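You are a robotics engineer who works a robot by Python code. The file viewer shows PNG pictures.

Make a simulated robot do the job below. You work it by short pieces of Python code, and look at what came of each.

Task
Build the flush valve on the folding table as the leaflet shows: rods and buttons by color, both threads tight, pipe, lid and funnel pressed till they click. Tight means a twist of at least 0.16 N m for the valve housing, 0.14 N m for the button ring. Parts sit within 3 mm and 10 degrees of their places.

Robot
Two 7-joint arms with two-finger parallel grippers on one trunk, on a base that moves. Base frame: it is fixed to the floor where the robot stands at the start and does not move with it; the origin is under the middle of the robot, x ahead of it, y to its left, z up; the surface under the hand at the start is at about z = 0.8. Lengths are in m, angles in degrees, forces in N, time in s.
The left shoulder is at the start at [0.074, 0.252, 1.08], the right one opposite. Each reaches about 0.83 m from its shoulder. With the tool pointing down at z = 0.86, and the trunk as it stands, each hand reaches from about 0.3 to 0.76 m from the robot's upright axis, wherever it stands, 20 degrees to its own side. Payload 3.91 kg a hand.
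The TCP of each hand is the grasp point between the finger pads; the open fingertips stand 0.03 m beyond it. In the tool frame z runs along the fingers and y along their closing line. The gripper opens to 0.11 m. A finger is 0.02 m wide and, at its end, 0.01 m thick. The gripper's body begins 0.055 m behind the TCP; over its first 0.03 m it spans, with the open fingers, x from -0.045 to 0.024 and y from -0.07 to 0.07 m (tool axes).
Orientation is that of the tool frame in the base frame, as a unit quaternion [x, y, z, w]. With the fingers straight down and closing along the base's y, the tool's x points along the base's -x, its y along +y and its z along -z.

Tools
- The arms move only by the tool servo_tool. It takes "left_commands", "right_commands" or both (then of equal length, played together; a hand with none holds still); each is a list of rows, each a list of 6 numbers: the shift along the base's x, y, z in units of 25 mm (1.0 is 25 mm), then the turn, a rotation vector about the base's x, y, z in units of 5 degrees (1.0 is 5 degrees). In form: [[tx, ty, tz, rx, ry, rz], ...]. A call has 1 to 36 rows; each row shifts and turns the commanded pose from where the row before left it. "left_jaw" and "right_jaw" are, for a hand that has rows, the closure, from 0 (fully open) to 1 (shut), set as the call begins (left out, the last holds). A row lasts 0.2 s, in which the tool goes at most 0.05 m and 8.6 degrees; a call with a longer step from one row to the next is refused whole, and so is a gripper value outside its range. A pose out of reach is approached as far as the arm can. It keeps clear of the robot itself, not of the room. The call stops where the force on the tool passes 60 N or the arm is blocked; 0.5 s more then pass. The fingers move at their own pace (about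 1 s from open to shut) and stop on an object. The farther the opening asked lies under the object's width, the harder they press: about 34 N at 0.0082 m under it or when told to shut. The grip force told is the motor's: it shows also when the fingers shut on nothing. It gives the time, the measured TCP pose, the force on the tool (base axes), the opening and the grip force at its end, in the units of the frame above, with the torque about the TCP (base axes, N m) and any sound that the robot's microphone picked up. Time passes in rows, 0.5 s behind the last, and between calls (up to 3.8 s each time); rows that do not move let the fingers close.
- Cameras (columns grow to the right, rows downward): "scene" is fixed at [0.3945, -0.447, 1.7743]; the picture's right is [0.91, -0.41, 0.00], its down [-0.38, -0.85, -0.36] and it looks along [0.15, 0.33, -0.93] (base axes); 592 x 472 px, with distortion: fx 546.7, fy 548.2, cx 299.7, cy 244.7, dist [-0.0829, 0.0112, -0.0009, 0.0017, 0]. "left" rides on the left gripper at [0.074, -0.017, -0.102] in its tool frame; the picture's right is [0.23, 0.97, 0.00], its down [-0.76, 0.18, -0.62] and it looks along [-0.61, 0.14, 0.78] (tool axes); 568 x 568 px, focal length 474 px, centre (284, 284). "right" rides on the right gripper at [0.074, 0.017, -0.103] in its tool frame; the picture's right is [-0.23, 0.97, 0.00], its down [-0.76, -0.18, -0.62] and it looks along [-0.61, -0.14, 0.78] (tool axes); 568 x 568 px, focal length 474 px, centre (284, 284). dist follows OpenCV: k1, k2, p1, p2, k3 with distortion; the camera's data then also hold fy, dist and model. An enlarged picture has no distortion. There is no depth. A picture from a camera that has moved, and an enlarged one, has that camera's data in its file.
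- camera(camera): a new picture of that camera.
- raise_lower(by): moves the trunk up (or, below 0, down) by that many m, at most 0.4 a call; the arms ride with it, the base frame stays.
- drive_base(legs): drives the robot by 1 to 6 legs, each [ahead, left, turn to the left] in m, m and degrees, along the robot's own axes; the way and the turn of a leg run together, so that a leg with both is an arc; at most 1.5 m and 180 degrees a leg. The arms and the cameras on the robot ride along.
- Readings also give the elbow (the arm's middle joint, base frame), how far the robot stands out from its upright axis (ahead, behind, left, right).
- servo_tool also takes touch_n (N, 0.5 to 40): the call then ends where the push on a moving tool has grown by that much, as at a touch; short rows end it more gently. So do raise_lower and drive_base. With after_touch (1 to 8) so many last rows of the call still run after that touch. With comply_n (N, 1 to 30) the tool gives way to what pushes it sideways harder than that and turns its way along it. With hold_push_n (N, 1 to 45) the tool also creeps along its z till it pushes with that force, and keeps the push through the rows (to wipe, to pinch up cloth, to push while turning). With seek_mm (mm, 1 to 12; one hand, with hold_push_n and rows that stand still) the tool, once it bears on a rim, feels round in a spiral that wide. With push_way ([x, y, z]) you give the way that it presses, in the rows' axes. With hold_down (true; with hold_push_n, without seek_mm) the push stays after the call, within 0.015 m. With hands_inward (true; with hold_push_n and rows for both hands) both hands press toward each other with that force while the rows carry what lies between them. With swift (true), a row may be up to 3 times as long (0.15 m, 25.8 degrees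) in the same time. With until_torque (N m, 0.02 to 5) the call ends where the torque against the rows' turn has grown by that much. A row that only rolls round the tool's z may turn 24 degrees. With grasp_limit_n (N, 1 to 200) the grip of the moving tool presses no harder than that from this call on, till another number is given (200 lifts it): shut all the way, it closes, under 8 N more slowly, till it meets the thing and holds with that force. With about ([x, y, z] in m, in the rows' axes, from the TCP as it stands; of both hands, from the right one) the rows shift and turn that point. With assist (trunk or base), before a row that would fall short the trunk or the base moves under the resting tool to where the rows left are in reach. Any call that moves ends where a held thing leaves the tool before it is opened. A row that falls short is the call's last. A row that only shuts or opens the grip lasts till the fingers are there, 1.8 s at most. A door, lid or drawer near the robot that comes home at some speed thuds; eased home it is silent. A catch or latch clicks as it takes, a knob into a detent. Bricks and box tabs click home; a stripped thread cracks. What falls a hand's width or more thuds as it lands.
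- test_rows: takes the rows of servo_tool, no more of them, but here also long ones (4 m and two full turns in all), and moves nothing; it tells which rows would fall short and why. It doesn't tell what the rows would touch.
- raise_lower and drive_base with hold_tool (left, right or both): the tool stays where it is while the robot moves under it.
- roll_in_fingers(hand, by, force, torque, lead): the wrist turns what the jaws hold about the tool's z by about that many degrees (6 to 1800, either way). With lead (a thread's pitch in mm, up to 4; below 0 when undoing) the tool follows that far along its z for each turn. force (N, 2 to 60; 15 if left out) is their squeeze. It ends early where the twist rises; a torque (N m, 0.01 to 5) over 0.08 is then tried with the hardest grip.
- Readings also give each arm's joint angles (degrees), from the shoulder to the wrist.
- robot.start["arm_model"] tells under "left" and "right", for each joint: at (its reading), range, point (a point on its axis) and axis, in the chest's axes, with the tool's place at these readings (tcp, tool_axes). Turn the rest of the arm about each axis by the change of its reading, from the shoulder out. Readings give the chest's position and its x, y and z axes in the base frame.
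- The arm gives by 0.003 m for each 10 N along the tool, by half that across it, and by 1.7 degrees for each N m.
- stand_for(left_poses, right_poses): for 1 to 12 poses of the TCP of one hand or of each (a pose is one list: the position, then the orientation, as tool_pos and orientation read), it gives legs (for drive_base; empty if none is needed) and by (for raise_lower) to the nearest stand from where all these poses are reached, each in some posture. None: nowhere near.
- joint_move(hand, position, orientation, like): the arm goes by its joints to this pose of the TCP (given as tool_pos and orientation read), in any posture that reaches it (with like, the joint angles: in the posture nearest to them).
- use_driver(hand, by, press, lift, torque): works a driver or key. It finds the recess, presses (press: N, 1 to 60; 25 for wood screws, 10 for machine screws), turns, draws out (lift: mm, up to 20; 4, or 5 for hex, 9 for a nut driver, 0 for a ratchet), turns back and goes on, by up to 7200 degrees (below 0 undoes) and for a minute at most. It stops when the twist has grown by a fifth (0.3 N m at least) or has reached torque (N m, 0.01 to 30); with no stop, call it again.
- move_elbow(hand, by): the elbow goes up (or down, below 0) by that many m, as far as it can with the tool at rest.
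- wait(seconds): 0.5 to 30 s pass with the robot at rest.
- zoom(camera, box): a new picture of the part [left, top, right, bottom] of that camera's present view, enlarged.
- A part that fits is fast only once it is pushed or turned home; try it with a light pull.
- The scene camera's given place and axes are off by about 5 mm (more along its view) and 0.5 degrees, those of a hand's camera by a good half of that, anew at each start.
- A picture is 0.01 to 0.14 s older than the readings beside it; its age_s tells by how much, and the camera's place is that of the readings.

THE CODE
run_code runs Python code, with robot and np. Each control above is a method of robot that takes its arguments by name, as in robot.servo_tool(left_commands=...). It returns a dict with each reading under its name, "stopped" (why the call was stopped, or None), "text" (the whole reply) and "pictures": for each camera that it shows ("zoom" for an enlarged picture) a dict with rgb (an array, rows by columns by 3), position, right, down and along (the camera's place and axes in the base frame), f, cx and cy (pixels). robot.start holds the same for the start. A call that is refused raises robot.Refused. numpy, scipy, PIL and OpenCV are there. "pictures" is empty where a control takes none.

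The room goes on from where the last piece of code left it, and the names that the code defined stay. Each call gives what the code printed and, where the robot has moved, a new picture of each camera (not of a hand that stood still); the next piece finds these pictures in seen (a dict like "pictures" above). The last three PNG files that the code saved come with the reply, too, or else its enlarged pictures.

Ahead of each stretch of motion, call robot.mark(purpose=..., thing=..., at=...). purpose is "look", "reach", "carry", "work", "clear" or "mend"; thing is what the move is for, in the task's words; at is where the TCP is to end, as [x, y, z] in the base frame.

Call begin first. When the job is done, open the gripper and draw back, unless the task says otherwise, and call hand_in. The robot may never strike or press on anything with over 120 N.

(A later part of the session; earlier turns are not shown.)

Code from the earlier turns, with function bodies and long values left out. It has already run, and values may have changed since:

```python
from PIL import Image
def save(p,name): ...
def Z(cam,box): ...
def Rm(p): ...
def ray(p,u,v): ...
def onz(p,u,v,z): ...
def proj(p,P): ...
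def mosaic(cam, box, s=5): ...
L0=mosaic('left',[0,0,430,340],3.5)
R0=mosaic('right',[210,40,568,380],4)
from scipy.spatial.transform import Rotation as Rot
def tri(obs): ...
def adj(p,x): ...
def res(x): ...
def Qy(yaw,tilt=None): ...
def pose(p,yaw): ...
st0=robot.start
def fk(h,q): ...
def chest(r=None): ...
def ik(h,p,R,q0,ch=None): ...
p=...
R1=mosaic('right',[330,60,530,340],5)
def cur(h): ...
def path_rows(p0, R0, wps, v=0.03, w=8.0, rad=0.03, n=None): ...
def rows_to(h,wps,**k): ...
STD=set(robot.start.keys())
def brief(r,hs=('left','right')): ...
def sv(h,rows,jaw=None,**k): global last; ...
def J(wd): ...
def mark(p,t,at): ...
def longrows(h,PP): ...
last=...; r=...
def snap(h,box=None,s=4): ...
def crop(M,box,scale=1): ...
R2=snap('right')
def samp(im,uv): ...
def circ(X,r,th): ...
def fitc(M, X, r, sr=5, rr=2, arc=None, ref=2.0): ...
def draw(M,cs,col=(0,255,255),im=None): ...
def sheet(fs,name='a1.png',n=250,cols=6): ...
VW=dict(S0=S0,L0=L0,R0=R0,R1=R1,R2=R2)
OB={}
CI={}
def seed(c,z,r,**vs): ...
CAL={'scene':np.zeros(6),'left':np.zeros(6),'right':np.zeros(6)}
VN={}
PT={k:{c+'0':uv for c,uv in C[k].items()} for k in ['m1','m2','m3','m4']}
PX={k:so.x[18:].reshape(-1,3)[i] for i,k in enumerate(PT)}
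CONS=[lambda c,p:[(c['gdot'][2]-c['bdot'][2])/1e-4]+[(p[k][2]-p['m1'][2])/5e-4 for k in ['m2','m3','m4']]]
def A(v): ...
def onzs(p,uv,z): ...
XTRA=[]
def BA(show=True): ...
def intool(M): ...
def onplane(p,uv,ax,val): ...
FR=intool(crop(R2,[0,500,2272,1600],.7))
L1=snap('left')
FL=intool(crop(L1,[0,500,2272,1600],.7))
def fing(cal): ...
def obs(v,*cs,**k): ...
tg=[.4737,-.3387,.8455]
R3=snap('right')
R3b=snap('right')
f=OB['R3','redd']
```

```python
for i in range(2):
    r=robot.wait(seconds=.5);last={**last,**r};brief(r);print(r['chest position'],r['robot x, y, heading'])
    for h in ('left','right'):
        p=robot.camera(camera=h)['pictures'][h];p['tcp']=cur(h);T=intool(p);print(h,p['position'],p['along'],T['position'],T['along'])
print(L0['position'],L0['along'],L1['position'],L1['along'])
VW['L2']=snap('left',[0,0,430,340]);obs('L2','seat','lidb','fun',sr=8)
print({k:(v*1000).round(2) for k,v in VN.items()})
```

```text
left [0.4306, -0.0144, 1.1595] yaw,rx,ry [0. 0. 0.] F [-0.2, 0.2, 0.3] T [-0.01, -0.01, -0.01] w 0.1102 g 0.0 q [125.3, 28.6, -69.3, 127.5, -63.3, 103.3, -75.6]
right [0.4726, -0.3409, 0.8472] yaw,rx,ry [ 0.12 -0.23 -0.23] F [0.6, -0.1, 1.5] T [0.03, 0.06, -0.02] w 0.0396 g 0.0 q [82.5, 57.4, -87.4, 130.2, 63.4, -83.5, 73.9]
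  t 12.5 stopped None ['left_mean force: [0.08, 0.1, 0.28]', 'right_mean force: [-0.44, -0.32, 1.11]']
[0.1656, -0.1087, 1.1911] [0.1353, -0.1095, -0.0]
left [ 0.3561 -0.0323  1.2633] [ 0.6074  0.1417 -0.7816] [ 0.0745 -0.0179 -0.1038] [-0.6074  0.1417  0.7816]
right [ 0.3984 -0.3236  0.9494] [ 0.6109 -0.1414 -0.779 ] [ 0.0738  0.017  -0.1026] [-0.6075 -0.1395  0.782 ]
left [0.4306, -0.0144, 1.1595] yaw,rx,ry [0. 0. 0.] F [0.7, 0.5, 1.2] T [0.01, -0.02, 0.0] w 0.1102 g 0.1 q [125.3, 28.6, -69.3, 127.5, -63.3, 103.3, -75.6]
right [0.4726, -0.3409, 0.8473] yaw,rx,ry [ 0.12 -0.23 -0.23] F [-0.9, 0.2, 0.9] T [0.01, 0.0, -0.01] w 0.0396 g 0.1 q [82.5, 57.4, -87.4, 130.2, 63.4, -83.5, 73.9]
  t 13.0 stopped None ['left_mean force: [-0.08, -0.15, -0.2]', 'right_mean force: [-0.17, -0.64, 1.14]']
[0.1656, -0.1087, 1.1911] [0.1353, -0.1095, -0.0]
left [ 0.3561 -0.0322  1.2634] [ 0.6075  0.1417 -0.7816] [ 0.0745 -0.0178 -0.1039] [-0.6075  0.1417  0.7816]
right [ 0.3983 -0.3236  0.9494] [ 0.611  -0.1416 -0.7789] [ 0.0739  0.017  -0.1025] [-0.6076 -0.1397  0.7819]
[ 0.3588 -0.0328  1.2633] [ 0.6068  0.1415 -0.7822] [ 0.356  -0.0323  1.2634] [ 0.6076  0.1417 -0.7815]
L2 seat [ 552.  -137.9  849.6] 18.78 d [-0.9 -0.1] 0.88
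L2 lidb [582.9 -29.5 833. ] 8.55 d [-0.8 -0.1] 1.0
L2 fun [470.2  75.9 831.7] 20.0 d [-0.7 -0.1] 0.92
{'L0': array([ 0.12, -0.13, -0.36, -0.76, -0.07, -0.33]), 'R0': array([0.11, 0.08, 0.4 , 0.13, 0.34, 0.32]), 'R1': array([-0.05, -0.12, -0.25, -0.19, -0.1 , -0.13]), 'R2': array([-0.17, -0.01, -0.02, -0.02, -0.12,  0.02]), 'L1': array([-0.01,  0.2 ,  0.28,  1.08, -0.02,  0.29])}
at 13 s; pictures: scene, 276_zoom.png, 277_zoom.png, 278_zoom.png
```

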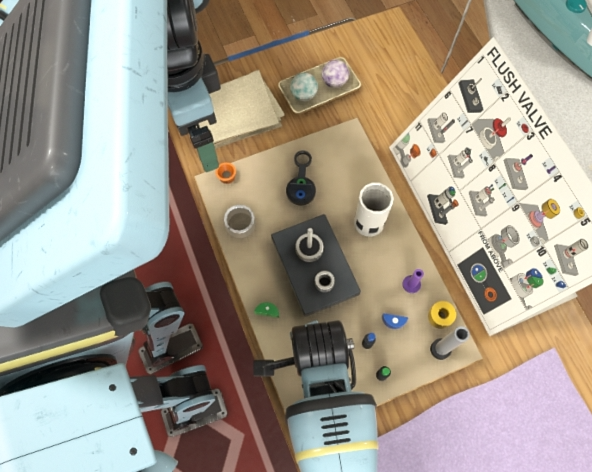

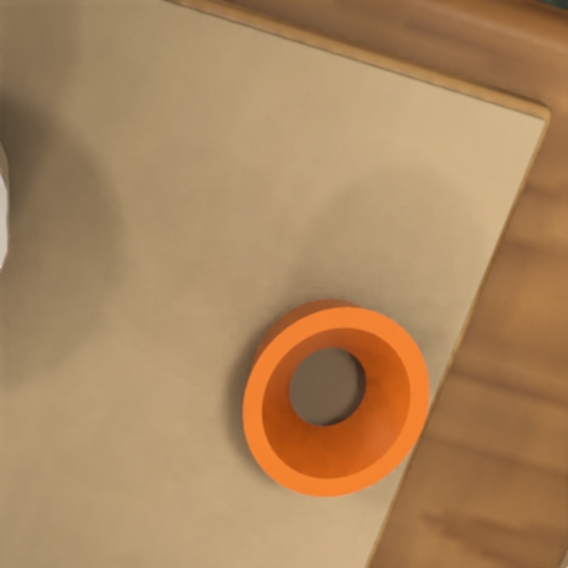

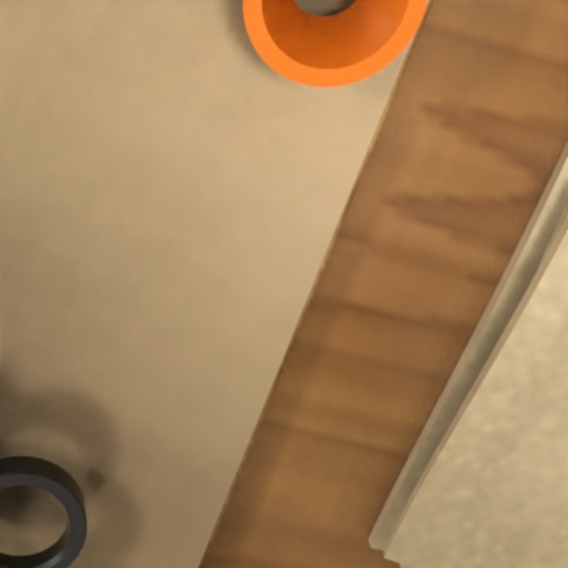

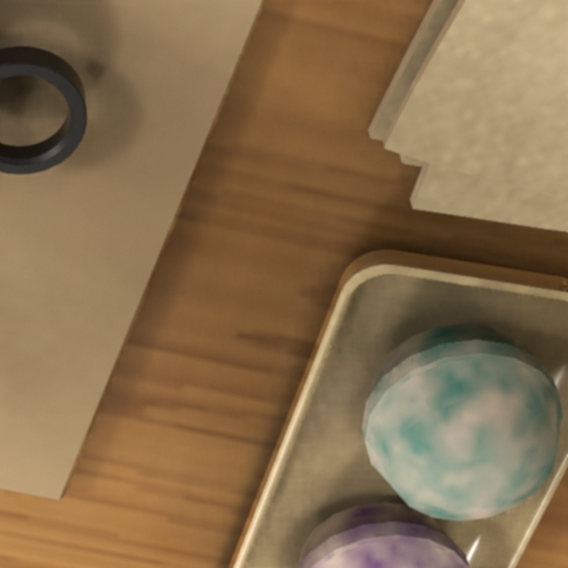

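```python
def ortho(M):
    u,s,vt=np.linalg.svd(np.array(M));return u@vt
MOUNT={'right':(np.array([.074,.017,-.1025]),ortho([[-.2272,.9738,0],[-.7615,-.1777,-.6233],[-.607,-.1416,.782]])),
       'left':(np.array([.074,-.017,-.1025]),ortho([[.2272,.9738,0],[-.7615,.1777,-.6233],[-.607,.1416,.782]]))}
def toolR(M): return Rot.from_matrix(ortho(Rm(M)).T@MOUNT[M['cam']][1])
def intool(M):
    d=dict(M);d['position']=MOUNT[M['cam']][0];d['right'],d['down'],d['along']=MOUNT[M['cam']][1];return d
def blend(M,tp):
    if 'raw' not in M: M['raw']=np.array(M['position'])
    M['right'],M['down'],M['along']=ortho(Rm(M))
    M['position']=(M['raw']+np.array(tp)+toolR(M).apply(MOUNT[M['cam']][0]))/2;return M
def snap(h,box=None,s=4):
    M=mosaic(h,box or [0,0,568,400],s)
    if h!='scene': M['tcp']=cur(h);M['w']=last[h+'_gripper_width'];blend(M,M['tcp'][0])
    return M
for k in [k for k in OB if k[0]=='L2']:OB.pop(k)
VW.pop('L2')
blend(L0,st0['left_tool_pos']);blend(R0,st0['right_tool_pos']);blend(R1,[0.487,-0.4727,1.1435])
for v in ['R2','R3','L1']:blend(VW[v],VW[v]['tcp'][0])
FR=intool(FR);FL=intool(FL)
import inspect
def BA(show=True):
    cn=[c for c in CI if any(k[1]==c for k in OB)];pn=list(PT);vn=[v for v in VW if VW[v]['cam']!='scene' and any(k[0]==v for k in OB)]
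    sub={k:f['pts'][np.linspace(0,len(f['pts'])-1,20).astype(int)] for k,f in OB.items()}
    keys=[('cal',c) for c in CAL]+[('v',v) for v in vn]+[('c',c) for c in cn]+[('p',k) for k in pn]
    P={'cal':dict(CAL),'v':{v:VN.get(v,np.zeros(6)) for v in vn},'c':dict(CI),'p':dict(PX)};ix={};i=0
    for a,b in keys: ix[a,b]=slice(i,i+len(P[a][b]));i+=len(P[a][b])
    N=i;B=[]
    def cam(v): return adj(VW[v],P['cal'][VW[v]['cam']]+P['v'].get(v,0))
    def ec(v,k):
        q=cam(v);c=P['c'][k];X,t=onzs(q,sub[v,k],c[2]);return np.hypot(*(X[:,:2]-c[:2]).T)-c[3],np.hypot(t/q['f']*.7,.00015)
    for (v,k) in sub:B.append((lambda v=v,k=k:np.divide(*ec(v,k)),[('cal',VW[v]['cam']),('v',v),('c',k)],1))
    for k in pn:
        for v,uv in PT[k].items():B.append((lambda v=v,k=k,uv=uv:(proj(cam(v),P['p'][k])[0]-uv)/2.5,[('cal',VW[v]['cam']),('v',v),('p',k)],1))
    for k,s in zip(CAL,[1,.55,.55]):B.append((lambda k=k,s=s:P['cal'][k]/(np.r_[.004,.004,.007,[np.radians(.4)]*3]*s),[('cal',k)],0))
    for v in vn:B.append((lambda v=v:P['v'][v]/np.r_[[.0006]*3,[.0008]*3],[('v',v)],0))
    for g in CONS:B.append((lambda g=g:np.array(g(P['c'],P['p'])),[k for k in keys if k[0] in 'cp'],0))
    for g in XTRA:B.append((lambda g=g:np.array(g(P['cal'])),[('cal','left'),('cal','right')],0))
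    for it in range(5):
        H=np.eye(N)*1e2;gv=np.zeros(N);cost=0
        for f,deps,rob in B:
            r=f();w=1/(1+(r/2)**2)**.5 if rob else np.ones(len(r));cols=[];Jm=[]
            for a,b in deps:
                if (a,b) not in ix:continue
                x=P[a][b]
                for j in range(len(x)):
                    y=x.copy();y[j]+=1e-6;P[a][b]=y;Jm.append((f()-r)/1e-6);cols.append(ix[a,b].start+j)
                P[a][b]=x
            Jm=np.array(Jm);H[np.ix_(cols,cols)]+=(Jm*w)@Jm.T;gv[cols]+=Jm@(w*r);cost+=(w*r*r).sum()/2
        dx=-np.linalg.solve(H,gv)
        for a,b in keys:P[a][b]=P[a][b]+dx[ix[a,b]]
        if np.abs(dx).max()<3e-5:break
    CAL.update(P['cal']);VN.update(P['v']);CI.update(P['c']);PX.update(P['p']);sd=np.sqrt(np.diag(np.linalg.inv(H)))
    print('cost',round(cost,1),'bad',[(v,k,round(float(np.sqrt((ec(v,k)[0]**2).mean()))*1000,2)) for v,k in sub if np.sqrt((ec(v,k)[0]**2).mean())>.0002])
    if show is True:
        for k in CAL:print(k,(CAL[k]*1000).round(1),'+-',(sd[ix['cal',k]]*1000).round(1))
    for k in cn:
        if show is True or k in show:print(k,(CI[k]*1000).round(2),'+-',(sd[ix['c',k]]*1000).round(1))
def tcpof(v):
    M=adj(VW[v],VN.get(v,np.zeros(6)));R=toolR(M);return M['position']-R.apply(MOUNT[M['cam']][0]),R
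def fix(v):
    h=VW[v]['cam'];p,R=tcpof(v);print('fix',h,p,'read',VW[v]['tcp'][0],'ang',(R*Qy(0).inv()).as_euler('zxy',degrees=True).round(2));last[h+'_tool_pos']=p;last[h+'_orientation']=R.as_quat()
def coax(a,b,s=1e-4): CONS.append(lambda c,p:list((c[a][:2]-c[b][:2])/s))
def seed(c,z,r,sr=3,rr=3,arc=None,**vs):
    for v,uv in vs.items():
        M=A(v);f=fitc(M,onz(M,*uv,z),r,sr=sr,rr=rr,arc=arc);OB[v,c]=f;CI[c]=np.r_[f['X'],f['r']]
seed('redh',.823,.0057,R2=(1196,373),R3=(1174,906));coax('redh','redd')
BA();fix('R3');print({k:(v*1000).round(2) for k,v in VN.items()});sheet({k:OB[k] for k in OB if k[1]=='redh'})
```

```text
cost 71.7 bad [('R2', 'redh', 0.24)]
scene [2.6 1.8 2.2 7.2 3.6 1. ] +- [1.8 1.7 1.3 1.8 2.  1.5]
left [ 0.8 -0.9  1.9  1.1  1.8  2.2] +- [0.5 0.4 0.4 2.1 2.4 1.5]
right [-1.2 -0.9  2.8 -2.9 -1.1  1.4] +- [0.3 0.3 0.4 1.5 1.5 1.4]
gdot [ 438.24 -208.41  831.99    2.88] +- [0.5 0.5 1.  0. ]
bdot [ 633.93 -320.22  831.98    5.04] +- [0.8 0.5 1.  0. ]
redd [ 471.87 -338.8   816.58   22.89] +- [0.5 0.4 1.  0.1]
brod [ 574.76 -333.97  877.97    5.99] +- [0.7 0.4 0.8 0. ]
grod [ 573.08 -393.58  864.9     5.97] +- [0.7 0.4 0.8 0. ]
yel [ 716.07 -344.51  836.89   22.32] +- [1.  0.5 1.  0.1]
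pipe [ 687.21 -396.99  950.5     8.37] +- [0.9 0.5 0.8 0. ]
sock [ 548.61 -208.82  854.29   16.9 ] +- [0.6 0.5 1.3 0. ]
seat [ 550.64 -139.    851.54   18.7 ] +- [0.7 0.6 1.3 0. ]
lidb [581.32 -30.94 834.7    8.51] +- [0.8 0.8 1.4 0. ]
fun [469.13  74.11 833.09  19.91] +- [0.7 1.1 1.7 0.1]
redh [ 471.96 -338.94  827.46    5.42] +- [0.6 0.4 1.  0. ]
fix right [ 0.4737 -0.3408  0.8461] read [ 0.4726 -0.3408  0.8472] ang [ 0.14 -0.12 -0.23]
{'L0': array([ 0.07,  0.07, -0.26, -0.23,  0.12, -0.22]), 'R0': array([0.15, 0.54, 0.32, 0.63, 0.23, 0.31]), 'R1': array([ 0.26, -0.55, -0.29, -0.44, -0.13, -0.04]), 'R2': array([-0.32, -0.12, -1.56, -0.03, -0.03, -0.1 ]), 'L1': array([-0.18, -0.11,  0.22,  0.28,  0.01,  0.24]), 'R3': array([ 0.08,  0.11,  1.48, -0.29, -0.17, -0.13])}
at 13 s; pictures: a1.png
```

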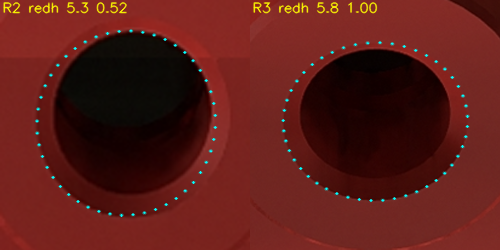

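```python
VN.clear()
seed('redh',.824,.00575,sr=1,rr=0,R2=(1196,373))
seed('redt',.814,.0222,sr=6,rr=3,arc=(-40,40),R3=(1172,800)) if 0 else None
BA();fix('R3');print({k:(v*1000).round(2) for k,v in VN.items()});sheet({k:OB[k] for k in OB if k[1][:3]=='red'})
```

```text
cost 41.7 bad []
scene [1.8 1.  0.1 7.6 1.9 1.6] +- [1.8 1.7 1.3 1.8 2.  1.5]
left [ 0.6 -1.2  1.9  2.9  0.9  2.2] +- [0.5 0.4 0.4 2.1 2.4 1.5]
right [-1.1 -1.1  2.8 -1.5 -0.5  1.7] +- [0.3 0.3 0.4 1.5 1.5 1.3]
gdot [ 439.03 -208.16  830.29    2.89] +- [0.5 0.5 1.  0. ]
bdot [ 635.64 -320.39  830.29    5.07] +- [0.8 0.5 1.  0. ]
redd [ 472.93 -339.02  814.48   23.03] +- [0.5 0.4 1.  0.1]
brod [ 576.11 -334.16  876.49    6.01] +- [0.7 0.4 0.8 0. ]
grod [ 574.45 -394.02  863.41    6.  ] +- [0.7 0.4 0.8 0. ]
yel [ 718.14 -344.79  835.33   22.43] +- [1.  0.6 1.  0.1]
pipe [ 688.99 -397.35  949.44    8.41] +- [0.9 0.5 0.8 0. ]
sock [ 549.76 -208.7   853.37   16.95] +- [0.6 0.5 1.3 0. ]
seat [ 551.75 -138.72  850.71   18.75] +- [0.7 0.6 1.3 0. ]
lidb [582.54 -30.37 833.87   8.54] +- [0.8 0.8 1.4 0. ]
fun [469.99  74.88 832.2   19.97] +- [0.7 1.1 1.7 0.1]
redh [ 472.98 -339.    824.91    5.69] +- [0.6 0.4 1.  0. ]
fix right [ 0.4727 -0.3405  0.8469] read [ 0.4726 -0.3408  0.8472] ang [ 0.15 -0.13 -0.23]
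{'L0': array([ 0.16,  0.19, -0.22, -0.15,  0.07, -0.22]), 'R0': array([0.12, 0.38, 0.37, 0.42, 0.27, 0.19]), 'R1': array([-0.  , -0.23, -0.06, -0.25,  0.09, -0.07]), 'R2': array([-0.36, -0.13, -0.54, -0.13, -0.31, -0.01]), 'L1': array([-0.09,  0.  ,  0.24,  0.37, -0.03,  0.24]), 'R3': array([ 0.15, -0.21,  0.21, -0.14, -0.05, -0.02])}
at 13 s; pictures: a1.png
```

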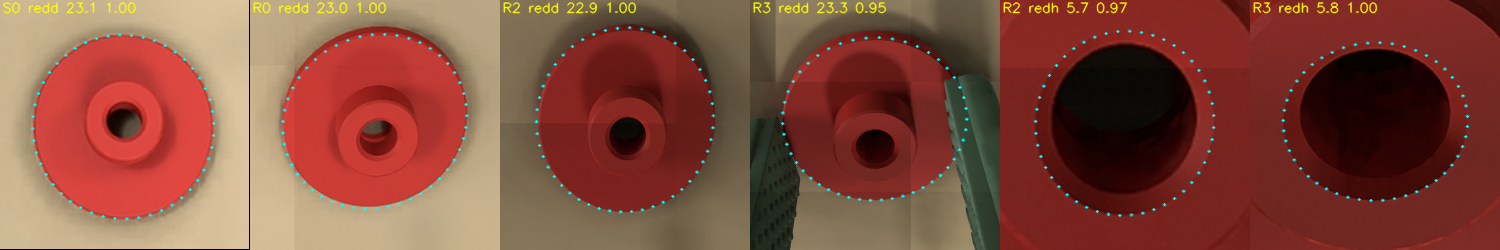

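```python
ZR=[0.]*6
def grip(h,tg,R,lim,n=1,jaw=1):
    rows=rows_to(h,[(tg,R)],n=n)+[ZR]*3
    return sv(h,rows,jaw=jaw,grasp_limit_n=lim)
mark('reach','red seal',[.473,-.339,.8465]);grip('right',[.473,-.339,.8465],None,15)
if last['right_gripper_width']>.015 and last['right_grasp_force']>8:
    tg=[.557,-.179,.985];mark('carry','red seal',[.552,-.139,.886])
    sv('right',rows_to('right',[([.473,-.339,.90],None),([.53,-.27,.98],Qy(20)),(tg,Qy(30))],rad=.05))
    VW['R4']=snap('right');save(crop(VW['R4'],[300,0,2100,1500],.8),'a1.png')
```

```text
right [0.4743, -0.3394, 0.8482] yaw,rx,ry [ 0.12 -0.23 -0.23] F [0.7, -1.8, 3.2] T [-0.08, 0.04, 0.02] w 0.018 g 8.9 q [82.5, 57.0, -87.3, 130.0, 63.5, -83.7, 74.0]
  t 14.3 stopped None ['left_mean force: [0.24, -0.01, 0.03]', 'right_mean force: [-0.41, -0.55, 2.73]', "right joints allow a turn about the tool's z of: [100.0, -250.0]"]
right [0.5562, -0.1772, 0.9829] yaw,rx,ry [30.02  0.17 -0.19] F [0.1, 0.2, -0.1] T [0.0, -0.02, 0.01] w 0.018 g 13.0 q [101.4, 25.6, -80.2, 110.5, 83.0, -98.0, 53.6]
  t 16.9 stopped None ["right joints allow a turn about the tool's z of: [120.0, -220.0]"]
at 17 s; pictures: scene, right, a1.png
```

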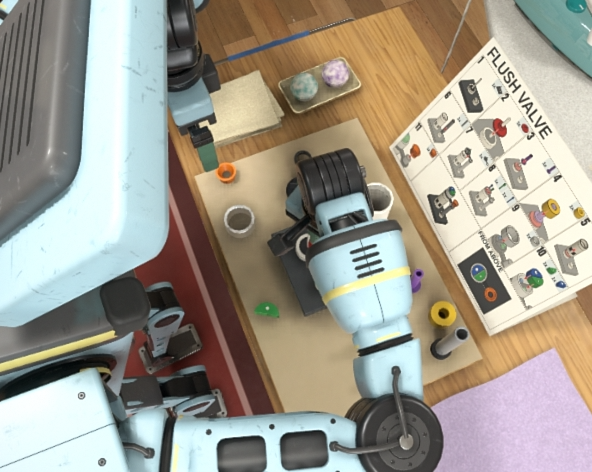

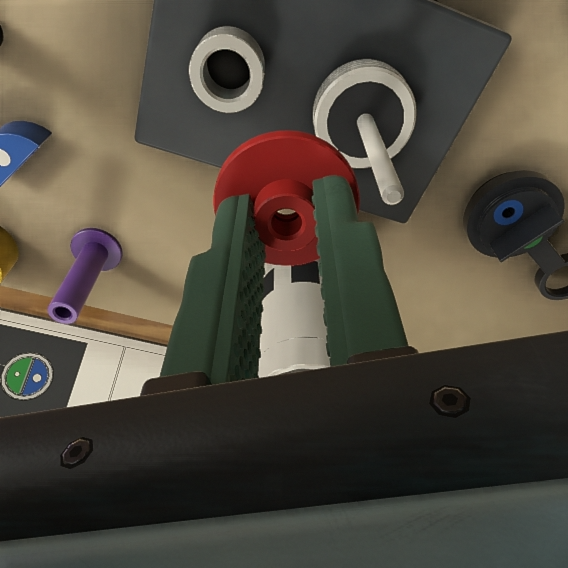

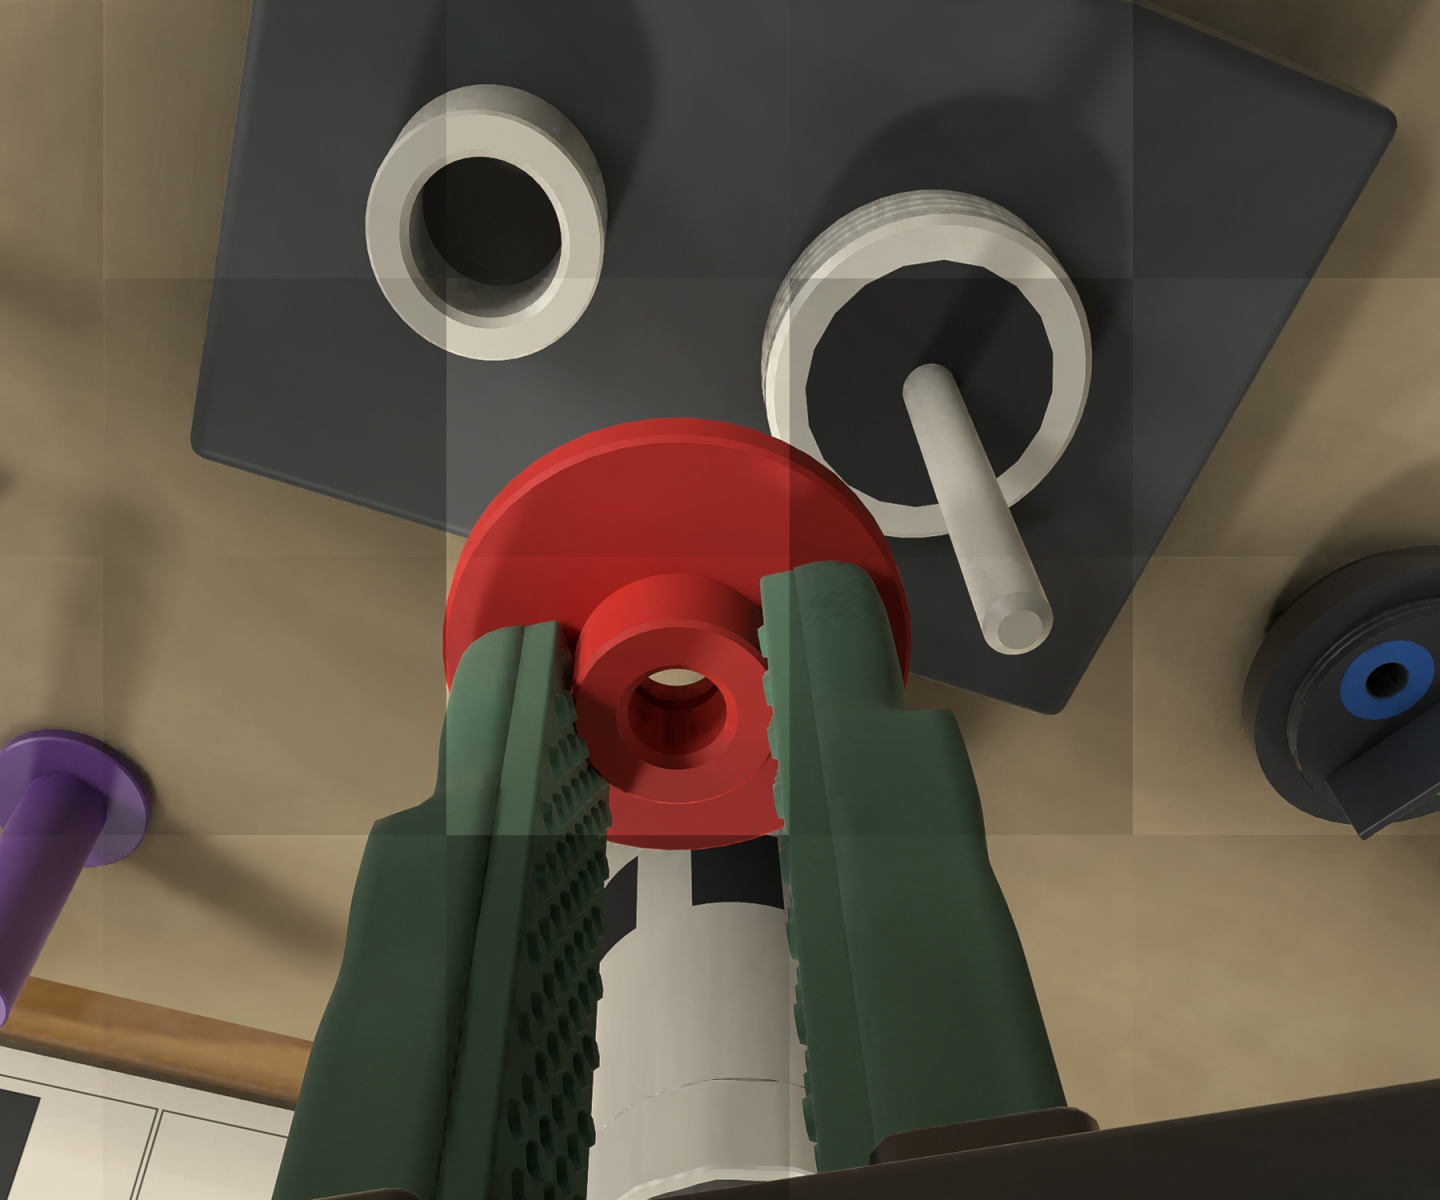

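```python
obs('R4','sock','lidb',sr=12,rr=4);obs('R4','seat',sr=12,rr=4)
seed('post',.925,.0024,sr=2,rr=3,R4=(300+1020.5/.8,630/.8));seed('post',.925,.0024,sr=1,rr=0,S0=(548,527.5));coax('post','seat')
seed('pur',.885,.0078,R4=(253,1253),S0=(1040,722),sr=4)
OB.pop(('S0','post'))
BA();fix('R4')
def held(v,z,r,xy=(0,0),**k):
    p,R=tcpof(v);f=fitc(A(v),p+R.apply([xy[0],xy[1],z]),r,**k);o=A(v)['position'];Xs=o+(f['X']-o)*r/f['r']
    print('held: at given z',(R.inv().apply(f['X']-p)*1000).round(2),'r',round(f['r']*1000,2),'by radius',(R.inv().apply(Xs-p)*1000).round(2),round(f['frac'],2));f['T']=R.inv().apply(f['X']-p);f['Ts']=R.inv().apply(Xs-p);return f
h1=held('R4',.0215,.00569,sr=20,rr=3);h2=held('R4',.032,.023,sr=20,rr=5,arc=[(-80,80),(165,195)])
sheet({**{k:OB[k] for k in OB if k[0]=='R4' or k[1]=='pur'},'h1':h1,'h2':h2},n=350,cols=4)
```

```text
R4 sock [ 550.9 -208.   853.4] 16.98 d [1.1 0.7] 0.87
R4 lidb [583.3 -29.8 833.9] 8.48 d [0.8 0.6] 1.0
R4 seat [ 552.8 -138.1  850.7] 18.84 d [1.1 0.6] 0.73
cost 139.2 bad [('L1', 'sock', 0.21), ('R4', 'pur', 0.37), ('S0', 'pur', 1.1)]
scene [4.4 1.1 0.5 7.5 4.6 0.7] +- [1.6 1.6 1.2 1.7 1.8 1.4]
left [ 0.7 -0.9  2.   1.2  1.   2.9] +- [0.4 0.3 0.4 1.8 1.9 1.3]
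right [-1.1 -1.1  2.6 -1.8 -0.6  1.7] +- [0.3 0.3 0.4 1.3 1.3 1.2]
gdot [ 438.9  -208.19  830.63    2.89] +- [0.4 0.4 0.9 0. ]
bdot [ 635.25 -320.41  830.64    5.06] +- [0.7 0.4 0.9 0. ]
redd [ 472.73 -338.97  814.8    23.01] +- [0.5 0.4 0.9 0.1]
brod [ 575.95 -334.16  876.61    6.01] +- [0.6 0.4 0.8 0. ]
grod [ 574.26 -393.99  863.55    6.  ] +- [0.6 0.4 0.8 0. ]
yel [ 717.56 -344.84  835.76   22.39] +- [0.8 0.5 1.  0.1]
pipe [ 688.8  -397.37  949.44    8.4 ] +- [0.8 0.5 0.8 0. ]
sock [ 549.84 -208.6   853.33   16.97] +- [0.5 0.4 0.8 0. ]
seat [ 551.79 -138.64  850.6    18.79] +- [0.5 0.4 0.8 0. ]
lidb [582.33 -30.28 833.78   8.51] +- [0.6 0.6 0.9 0. ]
fun [469.77  74.85 832.39  19.95] +- [0.6 0.8 1.3 0.1]
redh [ 472.78 -338.96  825.25    5.68] +- [0.5 0.4 1.  0. ]
post [ 551.81 -138.66  927.79    2.5 ] +- [0.5 0.4 0.8 0. ]
pur [ 697.07 -268.84  879.83    7.57] +- [0.7 0.5 0.8 0.1]
fix right [ 0.556  -0.1779  0.9831] read [ 0.5562 -0.1772  0.9829] ang [30.1   0.11 -0.04]
held: at given z [ 1.33 -0.42 21.5 ] r 5.44 by radius [-2.05 -1.18 27.18] 0.41
held: at given z [ 1.56 -0.2  32.  ] r 22.87 by radius [ 1.17 -0.29 32.72] 0.83
at 17 s; pictures: a1.png
```

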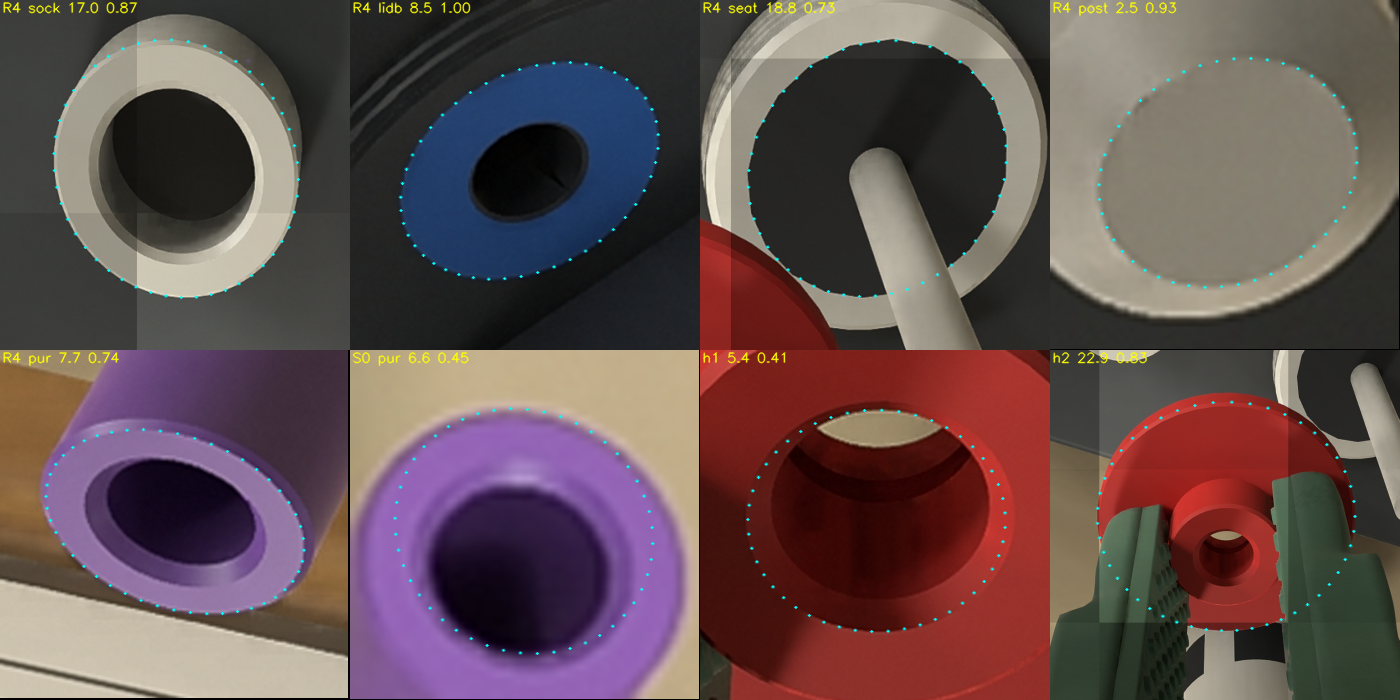

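```python
seed('pur',.88,.00475,sr=3,rr=1,R4=(253,1246),S0=(1040,722));BA(['pur','seat']);fix('R4')
AX=CI['seat'][:2].copy()
def over(xy,z,R,off): return np.r_[xy-R.apply([off[0],off[1],0])[:2],z]
tg=over(AX,.970,Qy(30),[.0012,-.0003])
sv('right',rows_to('right',[(tg+[0,0,.011],Qy(30)),(tg,None)],v=.018,rad=.008));print(tg)
VW['R5']=snap('right');obs('R5','sock',sr=16,rr=4);obs('R5','seat',sr=16,rr=4,arc=(-90,90));BA([]);fix('R5')
```

```text
cost 49.7 bad [('L1', 'sock', 0.2)]
seat [ 552.32 -138.53  850.31   18.81] +- [0.5 0.4 0.8 0. ]
pur [ 699.54 -270.25  876.35    4.58] +- [0.7 0.5 0.8 0. ]
fix right [ 0.5562 -0.178   0.983 ] read [ 0.5562 -0.1772  0.9829] ang [30.03  0.13 -0.02]
right [0.5534, -0.1365, 0.9705] yaw,rx,ry [30.02 -0.25  0.05] F [-0.1, -0.1, 0.2] T [-0.01, 0.03, 0.02] w 0.018 g 13.7 q [100.4, 18.6, -81.6, 105.9, 81.1, -97.7, 56.0]
  t 18.5 stopped None ["right joints allow a turn about the tool's z of: [120.0, -220.0]"]
[ 0.5532 -0.1377  0.97  ]
R5 sock [ 550.2 -207.9  853.1] 17.02 d [-0.   0.6] 0.92
R5 seat [ 552.2 -137.9  850.3] 18.85 d [-0.1  0.6] 0.82
cost 51.8 bad [('L1', 'sock', 0.22)]
fix right [ 0.5537 -0.1368  0.9697] read [ 0.5534 -0.1365  0.9705] ang [30.   -0.24  0.2 ]
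at 18 s; pictures: scene, right, 321_zoom.png, 322_zoom.png, 323_zoom.png
```

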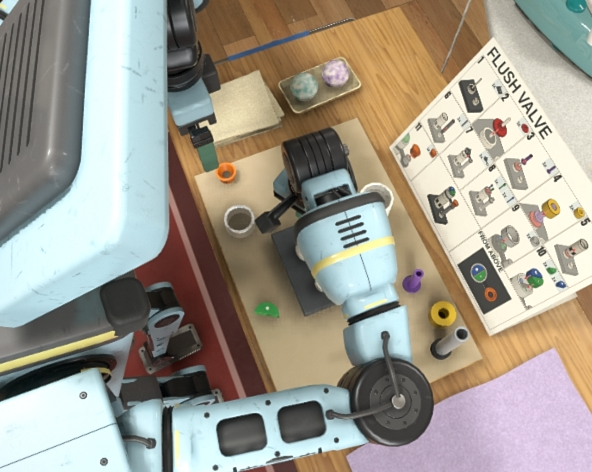

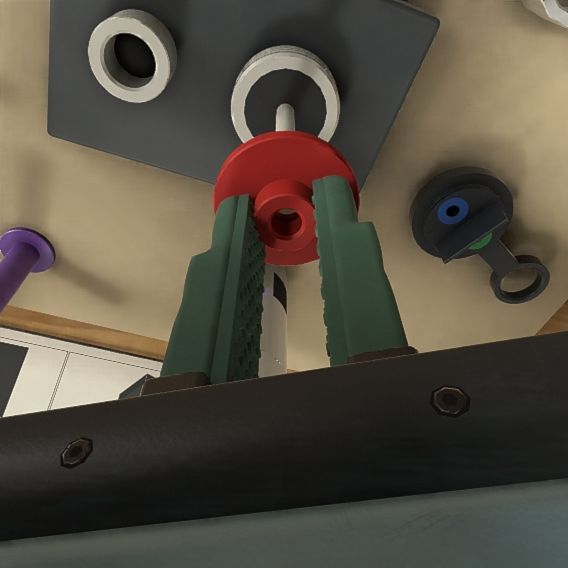

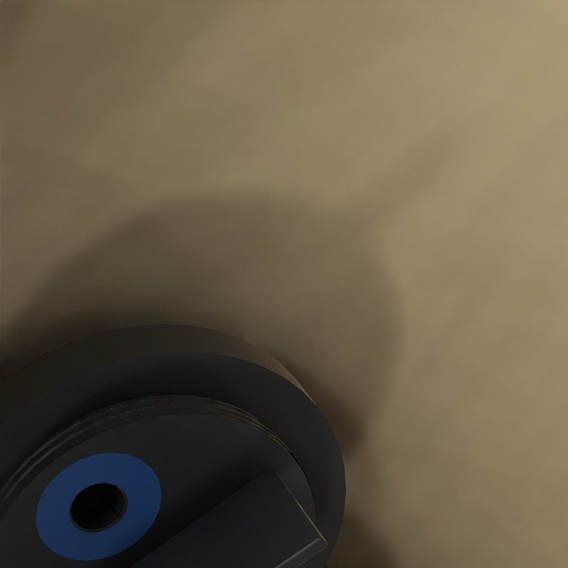

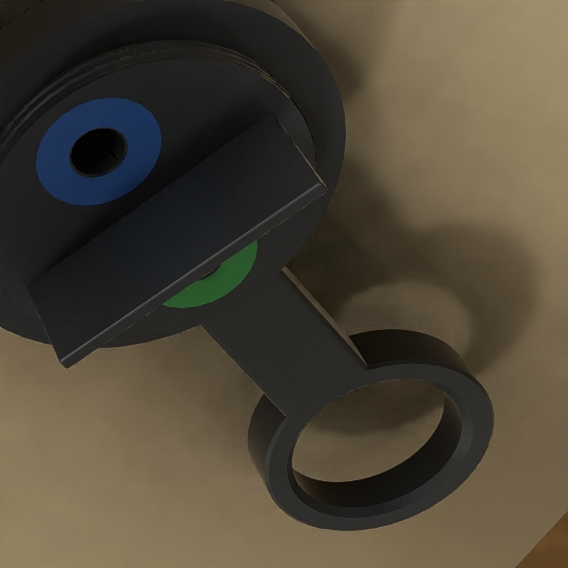

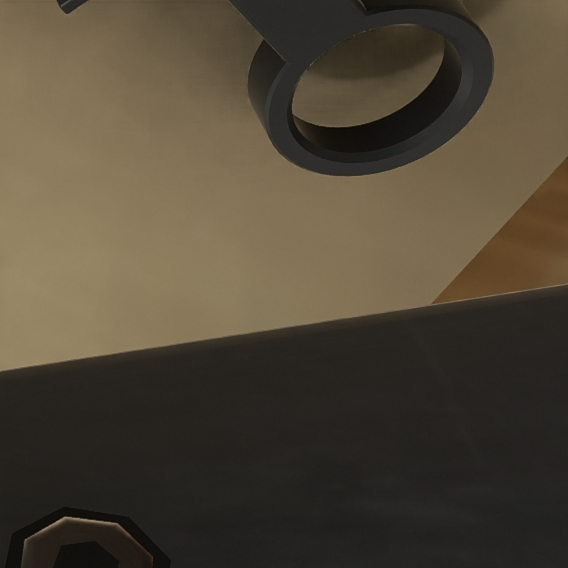

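```python
def line(h,wps,step=.005,R=None):
    p,R0_=cur(h);rows=[]
    for j,w in enumerate(wps):
        d=np.array(w)-p;n=max(1,int(np.ceil(np.linalg.norm(d)/step-1e-6)))
        rv=np.degrees((R*R0_.inv()).as_rotvec())/5/n if (R is not None and j==0) else np.zeros(3)
        rows+=[[float(a) for a in np.r_[d/n/.025,rv]]]*n;p=np.array(w)
    return rows
AX=CI['seat'][:2].copy();tg=over(AX,.884,Qy(30),[.0012,-.0003])
mark('carry','red seal',tg)
r=sv('right',line('right',[np.r_[tg[:2],.965],tg]),touch_n=6)
```

```text
right [0.552, -0.1375, 0.9] yaw,rx,ry [30.02 -0.25  0.05] F [0.9, 0.2, -1.2] T [0.01, -0.02, 0.01] w 0.018 g 13.3 q [94.8, 18.8, -86.9, 103.9, 74.0, -91.7, 54.5]
  t 22.2 stopped stopped in row 16 (right hand): the force on the tool changed by as much as was asked; the commanded pose now lies on the row's line, as far along as the tool got ["right joints allow a turn about the tool's z of: [130.0, -230.0]", "stopped in row 16 (right hand): the force on the tool changed by as much as was asked; the commanded pose now lies on the row's line, as far along as the tool got"]
at 22 s; pictures: scene, right
```

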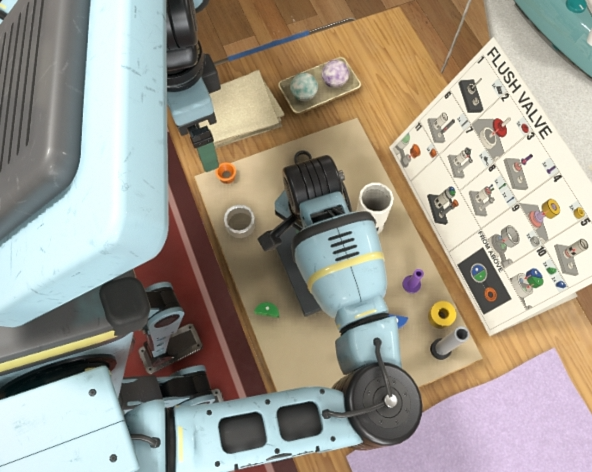

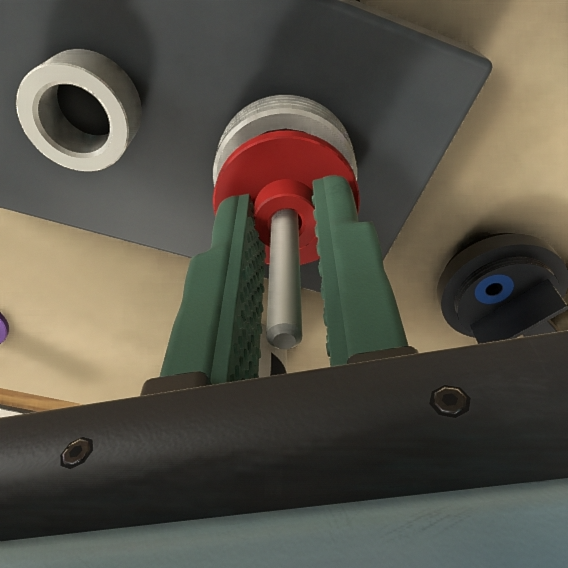

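```python
def brief(r,hs=('left','right')):
    for h in hs:
        R=Rot.from_quat(r[h+'_orientation'])*Qy(0).inv()
        print(h,r[h+'_tool_pos'],'ang',R.as_euler('zxy',degrees=True).round(1),'F',r.get(h+'_mean force',r[h+'_ft_force']),'T',r[h+'_torque'],'w',r[h+'_gripper_width'],'g',r[h+'_grasp_force'],'q',np.round(r[h+'_joint angles']).astype(int))
    ex=[l for l in r['text'].split('\n') if l.split(':')[0] not in STD and 'joints allow' not in l and 'mean force' not in l and l!=r['stopped']]
    if r['stopped'] or ex: print('  stopped:',r['stopped'],ex)
p,_=cur('right')
r=sv('right',line('right',[[p[0]+.0005,p[1],.8865]],step=.004)+[ZR]*2)
```

```text
right [0.5516, -0.136, 0.8873] ang [30.  -0.3  0.2] F [0.4, 0.07, -0.52] T [-0.02, 0.03, -0.01] w 0.018 g 13.7 q [ 94  19 -88 103  73 -91  54]
at 24 s; pictures: scene, right
```

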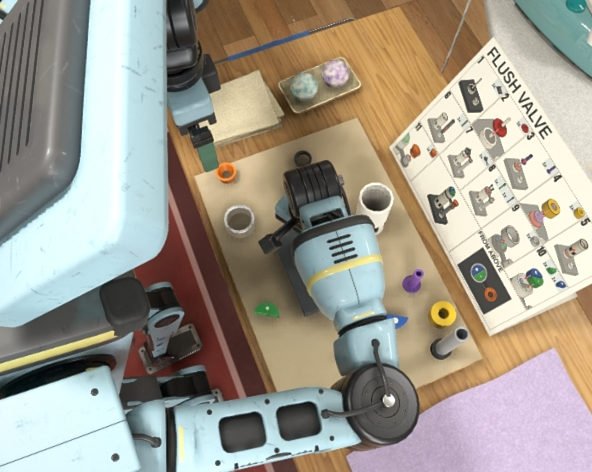

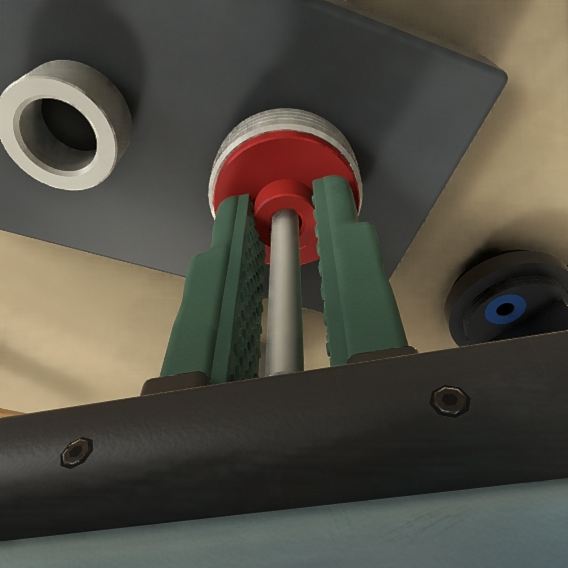

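```python
def tiny(): Image.new('RGB',(8,8)).save('t.png')
def look(h,name,*cs,box=None,**k):
    VW[name]=snap(h,box)
    for c in cs:
        if isinstance(c,tuple): obs(name,c[0],**{**dict(sr=16,rr=2),**k,**c[1]})
        else: obs(name,c,**{**dict(sr=16,rr=2),**k})
    for kk in [kk for kk in OB if kk[0]==name and OB[kk]['frac']<.55]: print('drop',kk);OB.pop(kk)
    if any(kk[0]==name for kk in OB):
        BA([c[0] if isinstance(c,tuple) else c for c in cs]);fix(name);sheet({k:OB[k] for k in OB if k[0]==name},'s.png',n=200)
    else: tiny()
look('right','R6','sock',sr=20,rr=3)
p,_=cur('right');mark('clear','red seal',[p[0],p[1],.90])
sv('right',[ZR],jaw=J(.04))
tg=[.6995,-.2702,.925];mark('reach','purple guide',[.6995,-.2702,.882])
sv('right',rows_to('right',[([p[0],p[1],.985],None),([.6995,-.2702,.965],Qy(15)),(tg,None)],rad=.025))
look('right','R7','pur')
```

```text
R6 sock [ 549.4 -207.2  853. ] 16.96 d [-0.9  1.1] 0.82
cost 53.4 bad [('L1', 'sock', 0.22)]
sock [ 550.22 -208.16  852.83   17.  ] +- [0.4 0.3 0.6 0. ]
fix right [ 0.5524 -0.1371  0.8876] read [ 0.5516 -0.136   0.8873] ang [29.96 -0.28  0.18]
right [0.5516, -0.1361, 0.8873] ang [30.  -0.3  0.2] F [0.48, -0.23, -0.05] T [0.03, -0.02, 0.01] w 0.0398 g 0.1 q [ 94  19 -88 103  73 -91  54]
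right [0.7004, -0.2725, 0.9253] ang [15.1  0.4 -0.2] F [0.2, 0.3, 0.1] T [0.01, 0.02, 0.01] w 0.0398 g 0.0 q [ 98  28 -81  80  78 -90  36]
R7 pur [ 699.4 -270.1  876.1] 4.63 d [-0.2 -0.2] 1.0
cost 53.9 bad [('L1', 'sock', 0.22)]
pur [ 699.51 -269.91  876.18    4.6 ] +- [0.5 0.4 0.6 0. ]
fix right [ 0.7013 -0.2719  0.9254] read [ 0.7004 -0.2725  0.9253] ang [15.06  0.35 -0.11]
at 27 s; pictures: scene, right, s.png
```

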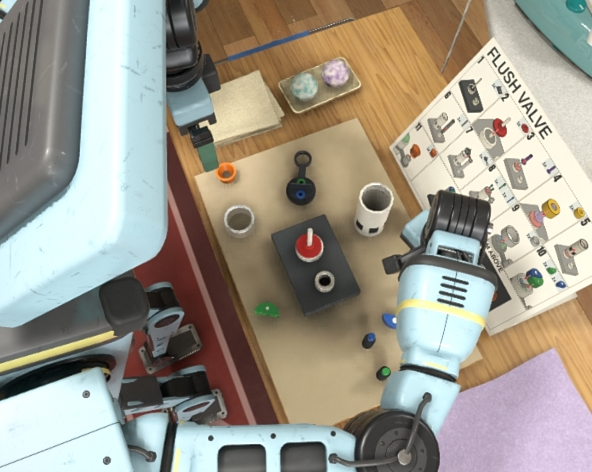

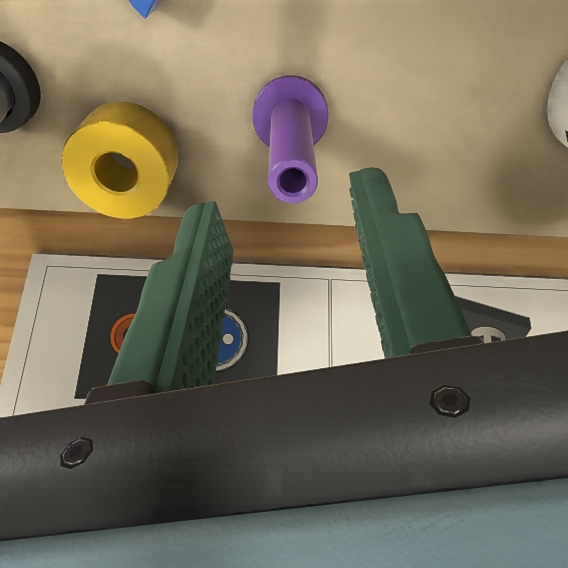

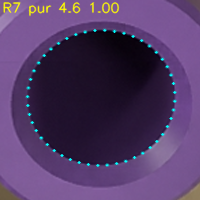

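```python
obs('R7','yel',sr=10,rr=2)
f=fitc(A('R7'),np.r_[CI['pur'][:2],.8135],.0165,sr=8,rr=8,arc=[(75,125),(235,285)]);print(f['X'],f['r'],f['frac'])
f=fitc(A('R7'),np.r_[CI['pur'][:2],.811],.0165,sr=8,rr=8,arc=[(-80,80)]);print(f['X'],f['r'],f['frac'])
tg=np.r_[CI['pur'][:2],.883];mark('reach','purple guide',tg)
sv('right',rows_to('right',[(tg,Qy(15))],v=.02))
sv('right',[ZR]*2,jaw=1,grasp_limit_n=15)
if .013<last['right_gripper_width']<.018:
    AX=CI['seat'][:2].copy();mark('carry','purple guide',np.r_[AX,.937])
    sv('right',rows_to('right',[(tg+[0,0,.07],None),([.62,-.2,1.02],Qy(24)),(np.r_[AX+[.001,-.001],1.012],Qy(30))],rad=.05))
    look('right','R8','sock','lidb')
```

```text
R7 yel [ 718.7 -344.4  835.3] 22.43 d [-0.1  0.1] 0.96
[ 0.6997 -0.2698  0.8135] 0.016971234712507575 1.0
[ 0.6995 -0.2698  0.811 ] 0.01692344692400373 0.9074074074074074
right [0.6986, -0.2691, 0.884] ang [15.1 -0.1  0.1] F [-0.2, 0.0, 0.3] T [0.02, 0.01, 0.0] w 0.0398 g 0.0 q [ 94  27 -82  78  75 -87  35]
right [0.6986, -0.2692, 0.8838] ang [15.1 -0.1  0.1] F [0.06, 0.01, -0.03] T [0.0, -0.01, 0.0] w 0.0158 g 12.5 q [ 94  27 -82  78  75 -87  35]
right [0.5525, -0.1385, 1.0091] ang [29.9  0.1 -0.1] F [1.0, 0.5, 0.2] T [-0.02, 0.02, 0.03] w 0.0158 g 12.3 q [ 103   19  -78  107   85 -101   57]
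R8 sock [ 550.2 -207.7  852.9] 16.99 d [0.  0.5] 0.88
R8 lidb [583.  -29.3 833.3] 8.5 d [0.1 0.3] 1.0
cost 55.2 bad [('L1', 'sock', 0.23)]
sock [ 550.17 -208.18  852.85   17.  ] +- [0.4 0.3 0.6 0. ]
lidb [582.89 -29.6  833.25   8.53] +- [0.4 0.4 0.7 0. ]
fix right [ 0.5528 -0.139   1.0095] read [ 0.5525 -0.1385  1.0091] ang [29.88  0.07 -0.08]
at 33 s; pictures: scene, right, s.png
```

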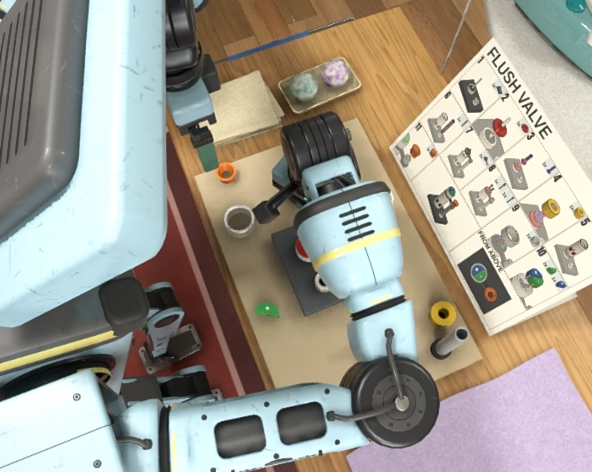

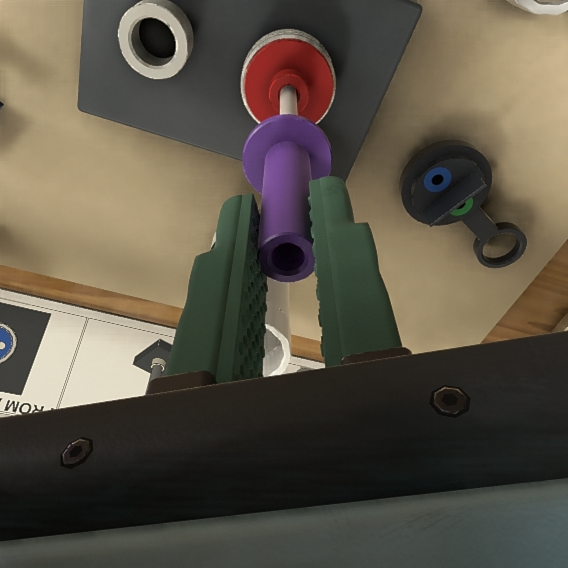

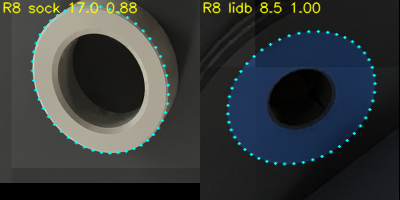

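```python
h1=held('R8',.0075,.0046,sr=24,rr=3);h2=held('R8',.0703,.01695,sr=20,rr=3,arc=[(70,120),(255,290)]);h3=held('R8',.0728,.01695,sr=20,rr=3,arc=[(-75,75)])
print(CI['seat']);sheet(dict(a=h1,b=h2,c=h3),'s.png',n=300)
```

```text
held: at given z [-0.53 -0.38  7.5 ] r 4.67 by radius [ 0.61 -0.13  5.85] 0.96
held: at given z [-0.63 -0.24 70.3 ] r 17.1 by radius [ 0.02 -0.1  68.81] 0.93
held: at given z [-0.45 -0.2  72.8 ] r 17.04 by radius [-0.04 -0.11 71.84] 1.0
[ 0.5521 -0.1382  0.8502  0.0188]
at 33 s; pictures: s.png
```

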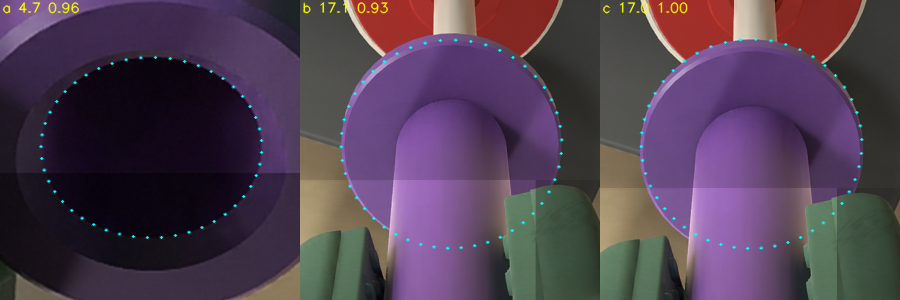

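```python
AX=CI['seat'][:2].copy();tg=over(AX,.937,Qy(30),[-.0002,-.00015]);mark('carry','purple guide',tg)
r=sv('right',line('right',[np.r_[tg[:2],1.003],tg])+[ZR]*2,touch_n=10)
```

```text
right [0.5528, -0.1383, 0.9395] ang [29.8  0.1 -0.1] F [0.12, -0.12, 0.83] T [-0.06, 0.0, -0.01] w 0.0157 g 12.2 q [ 98  19 -84 106  78 -95  56]
at 37 s; pictures: scene, right
```

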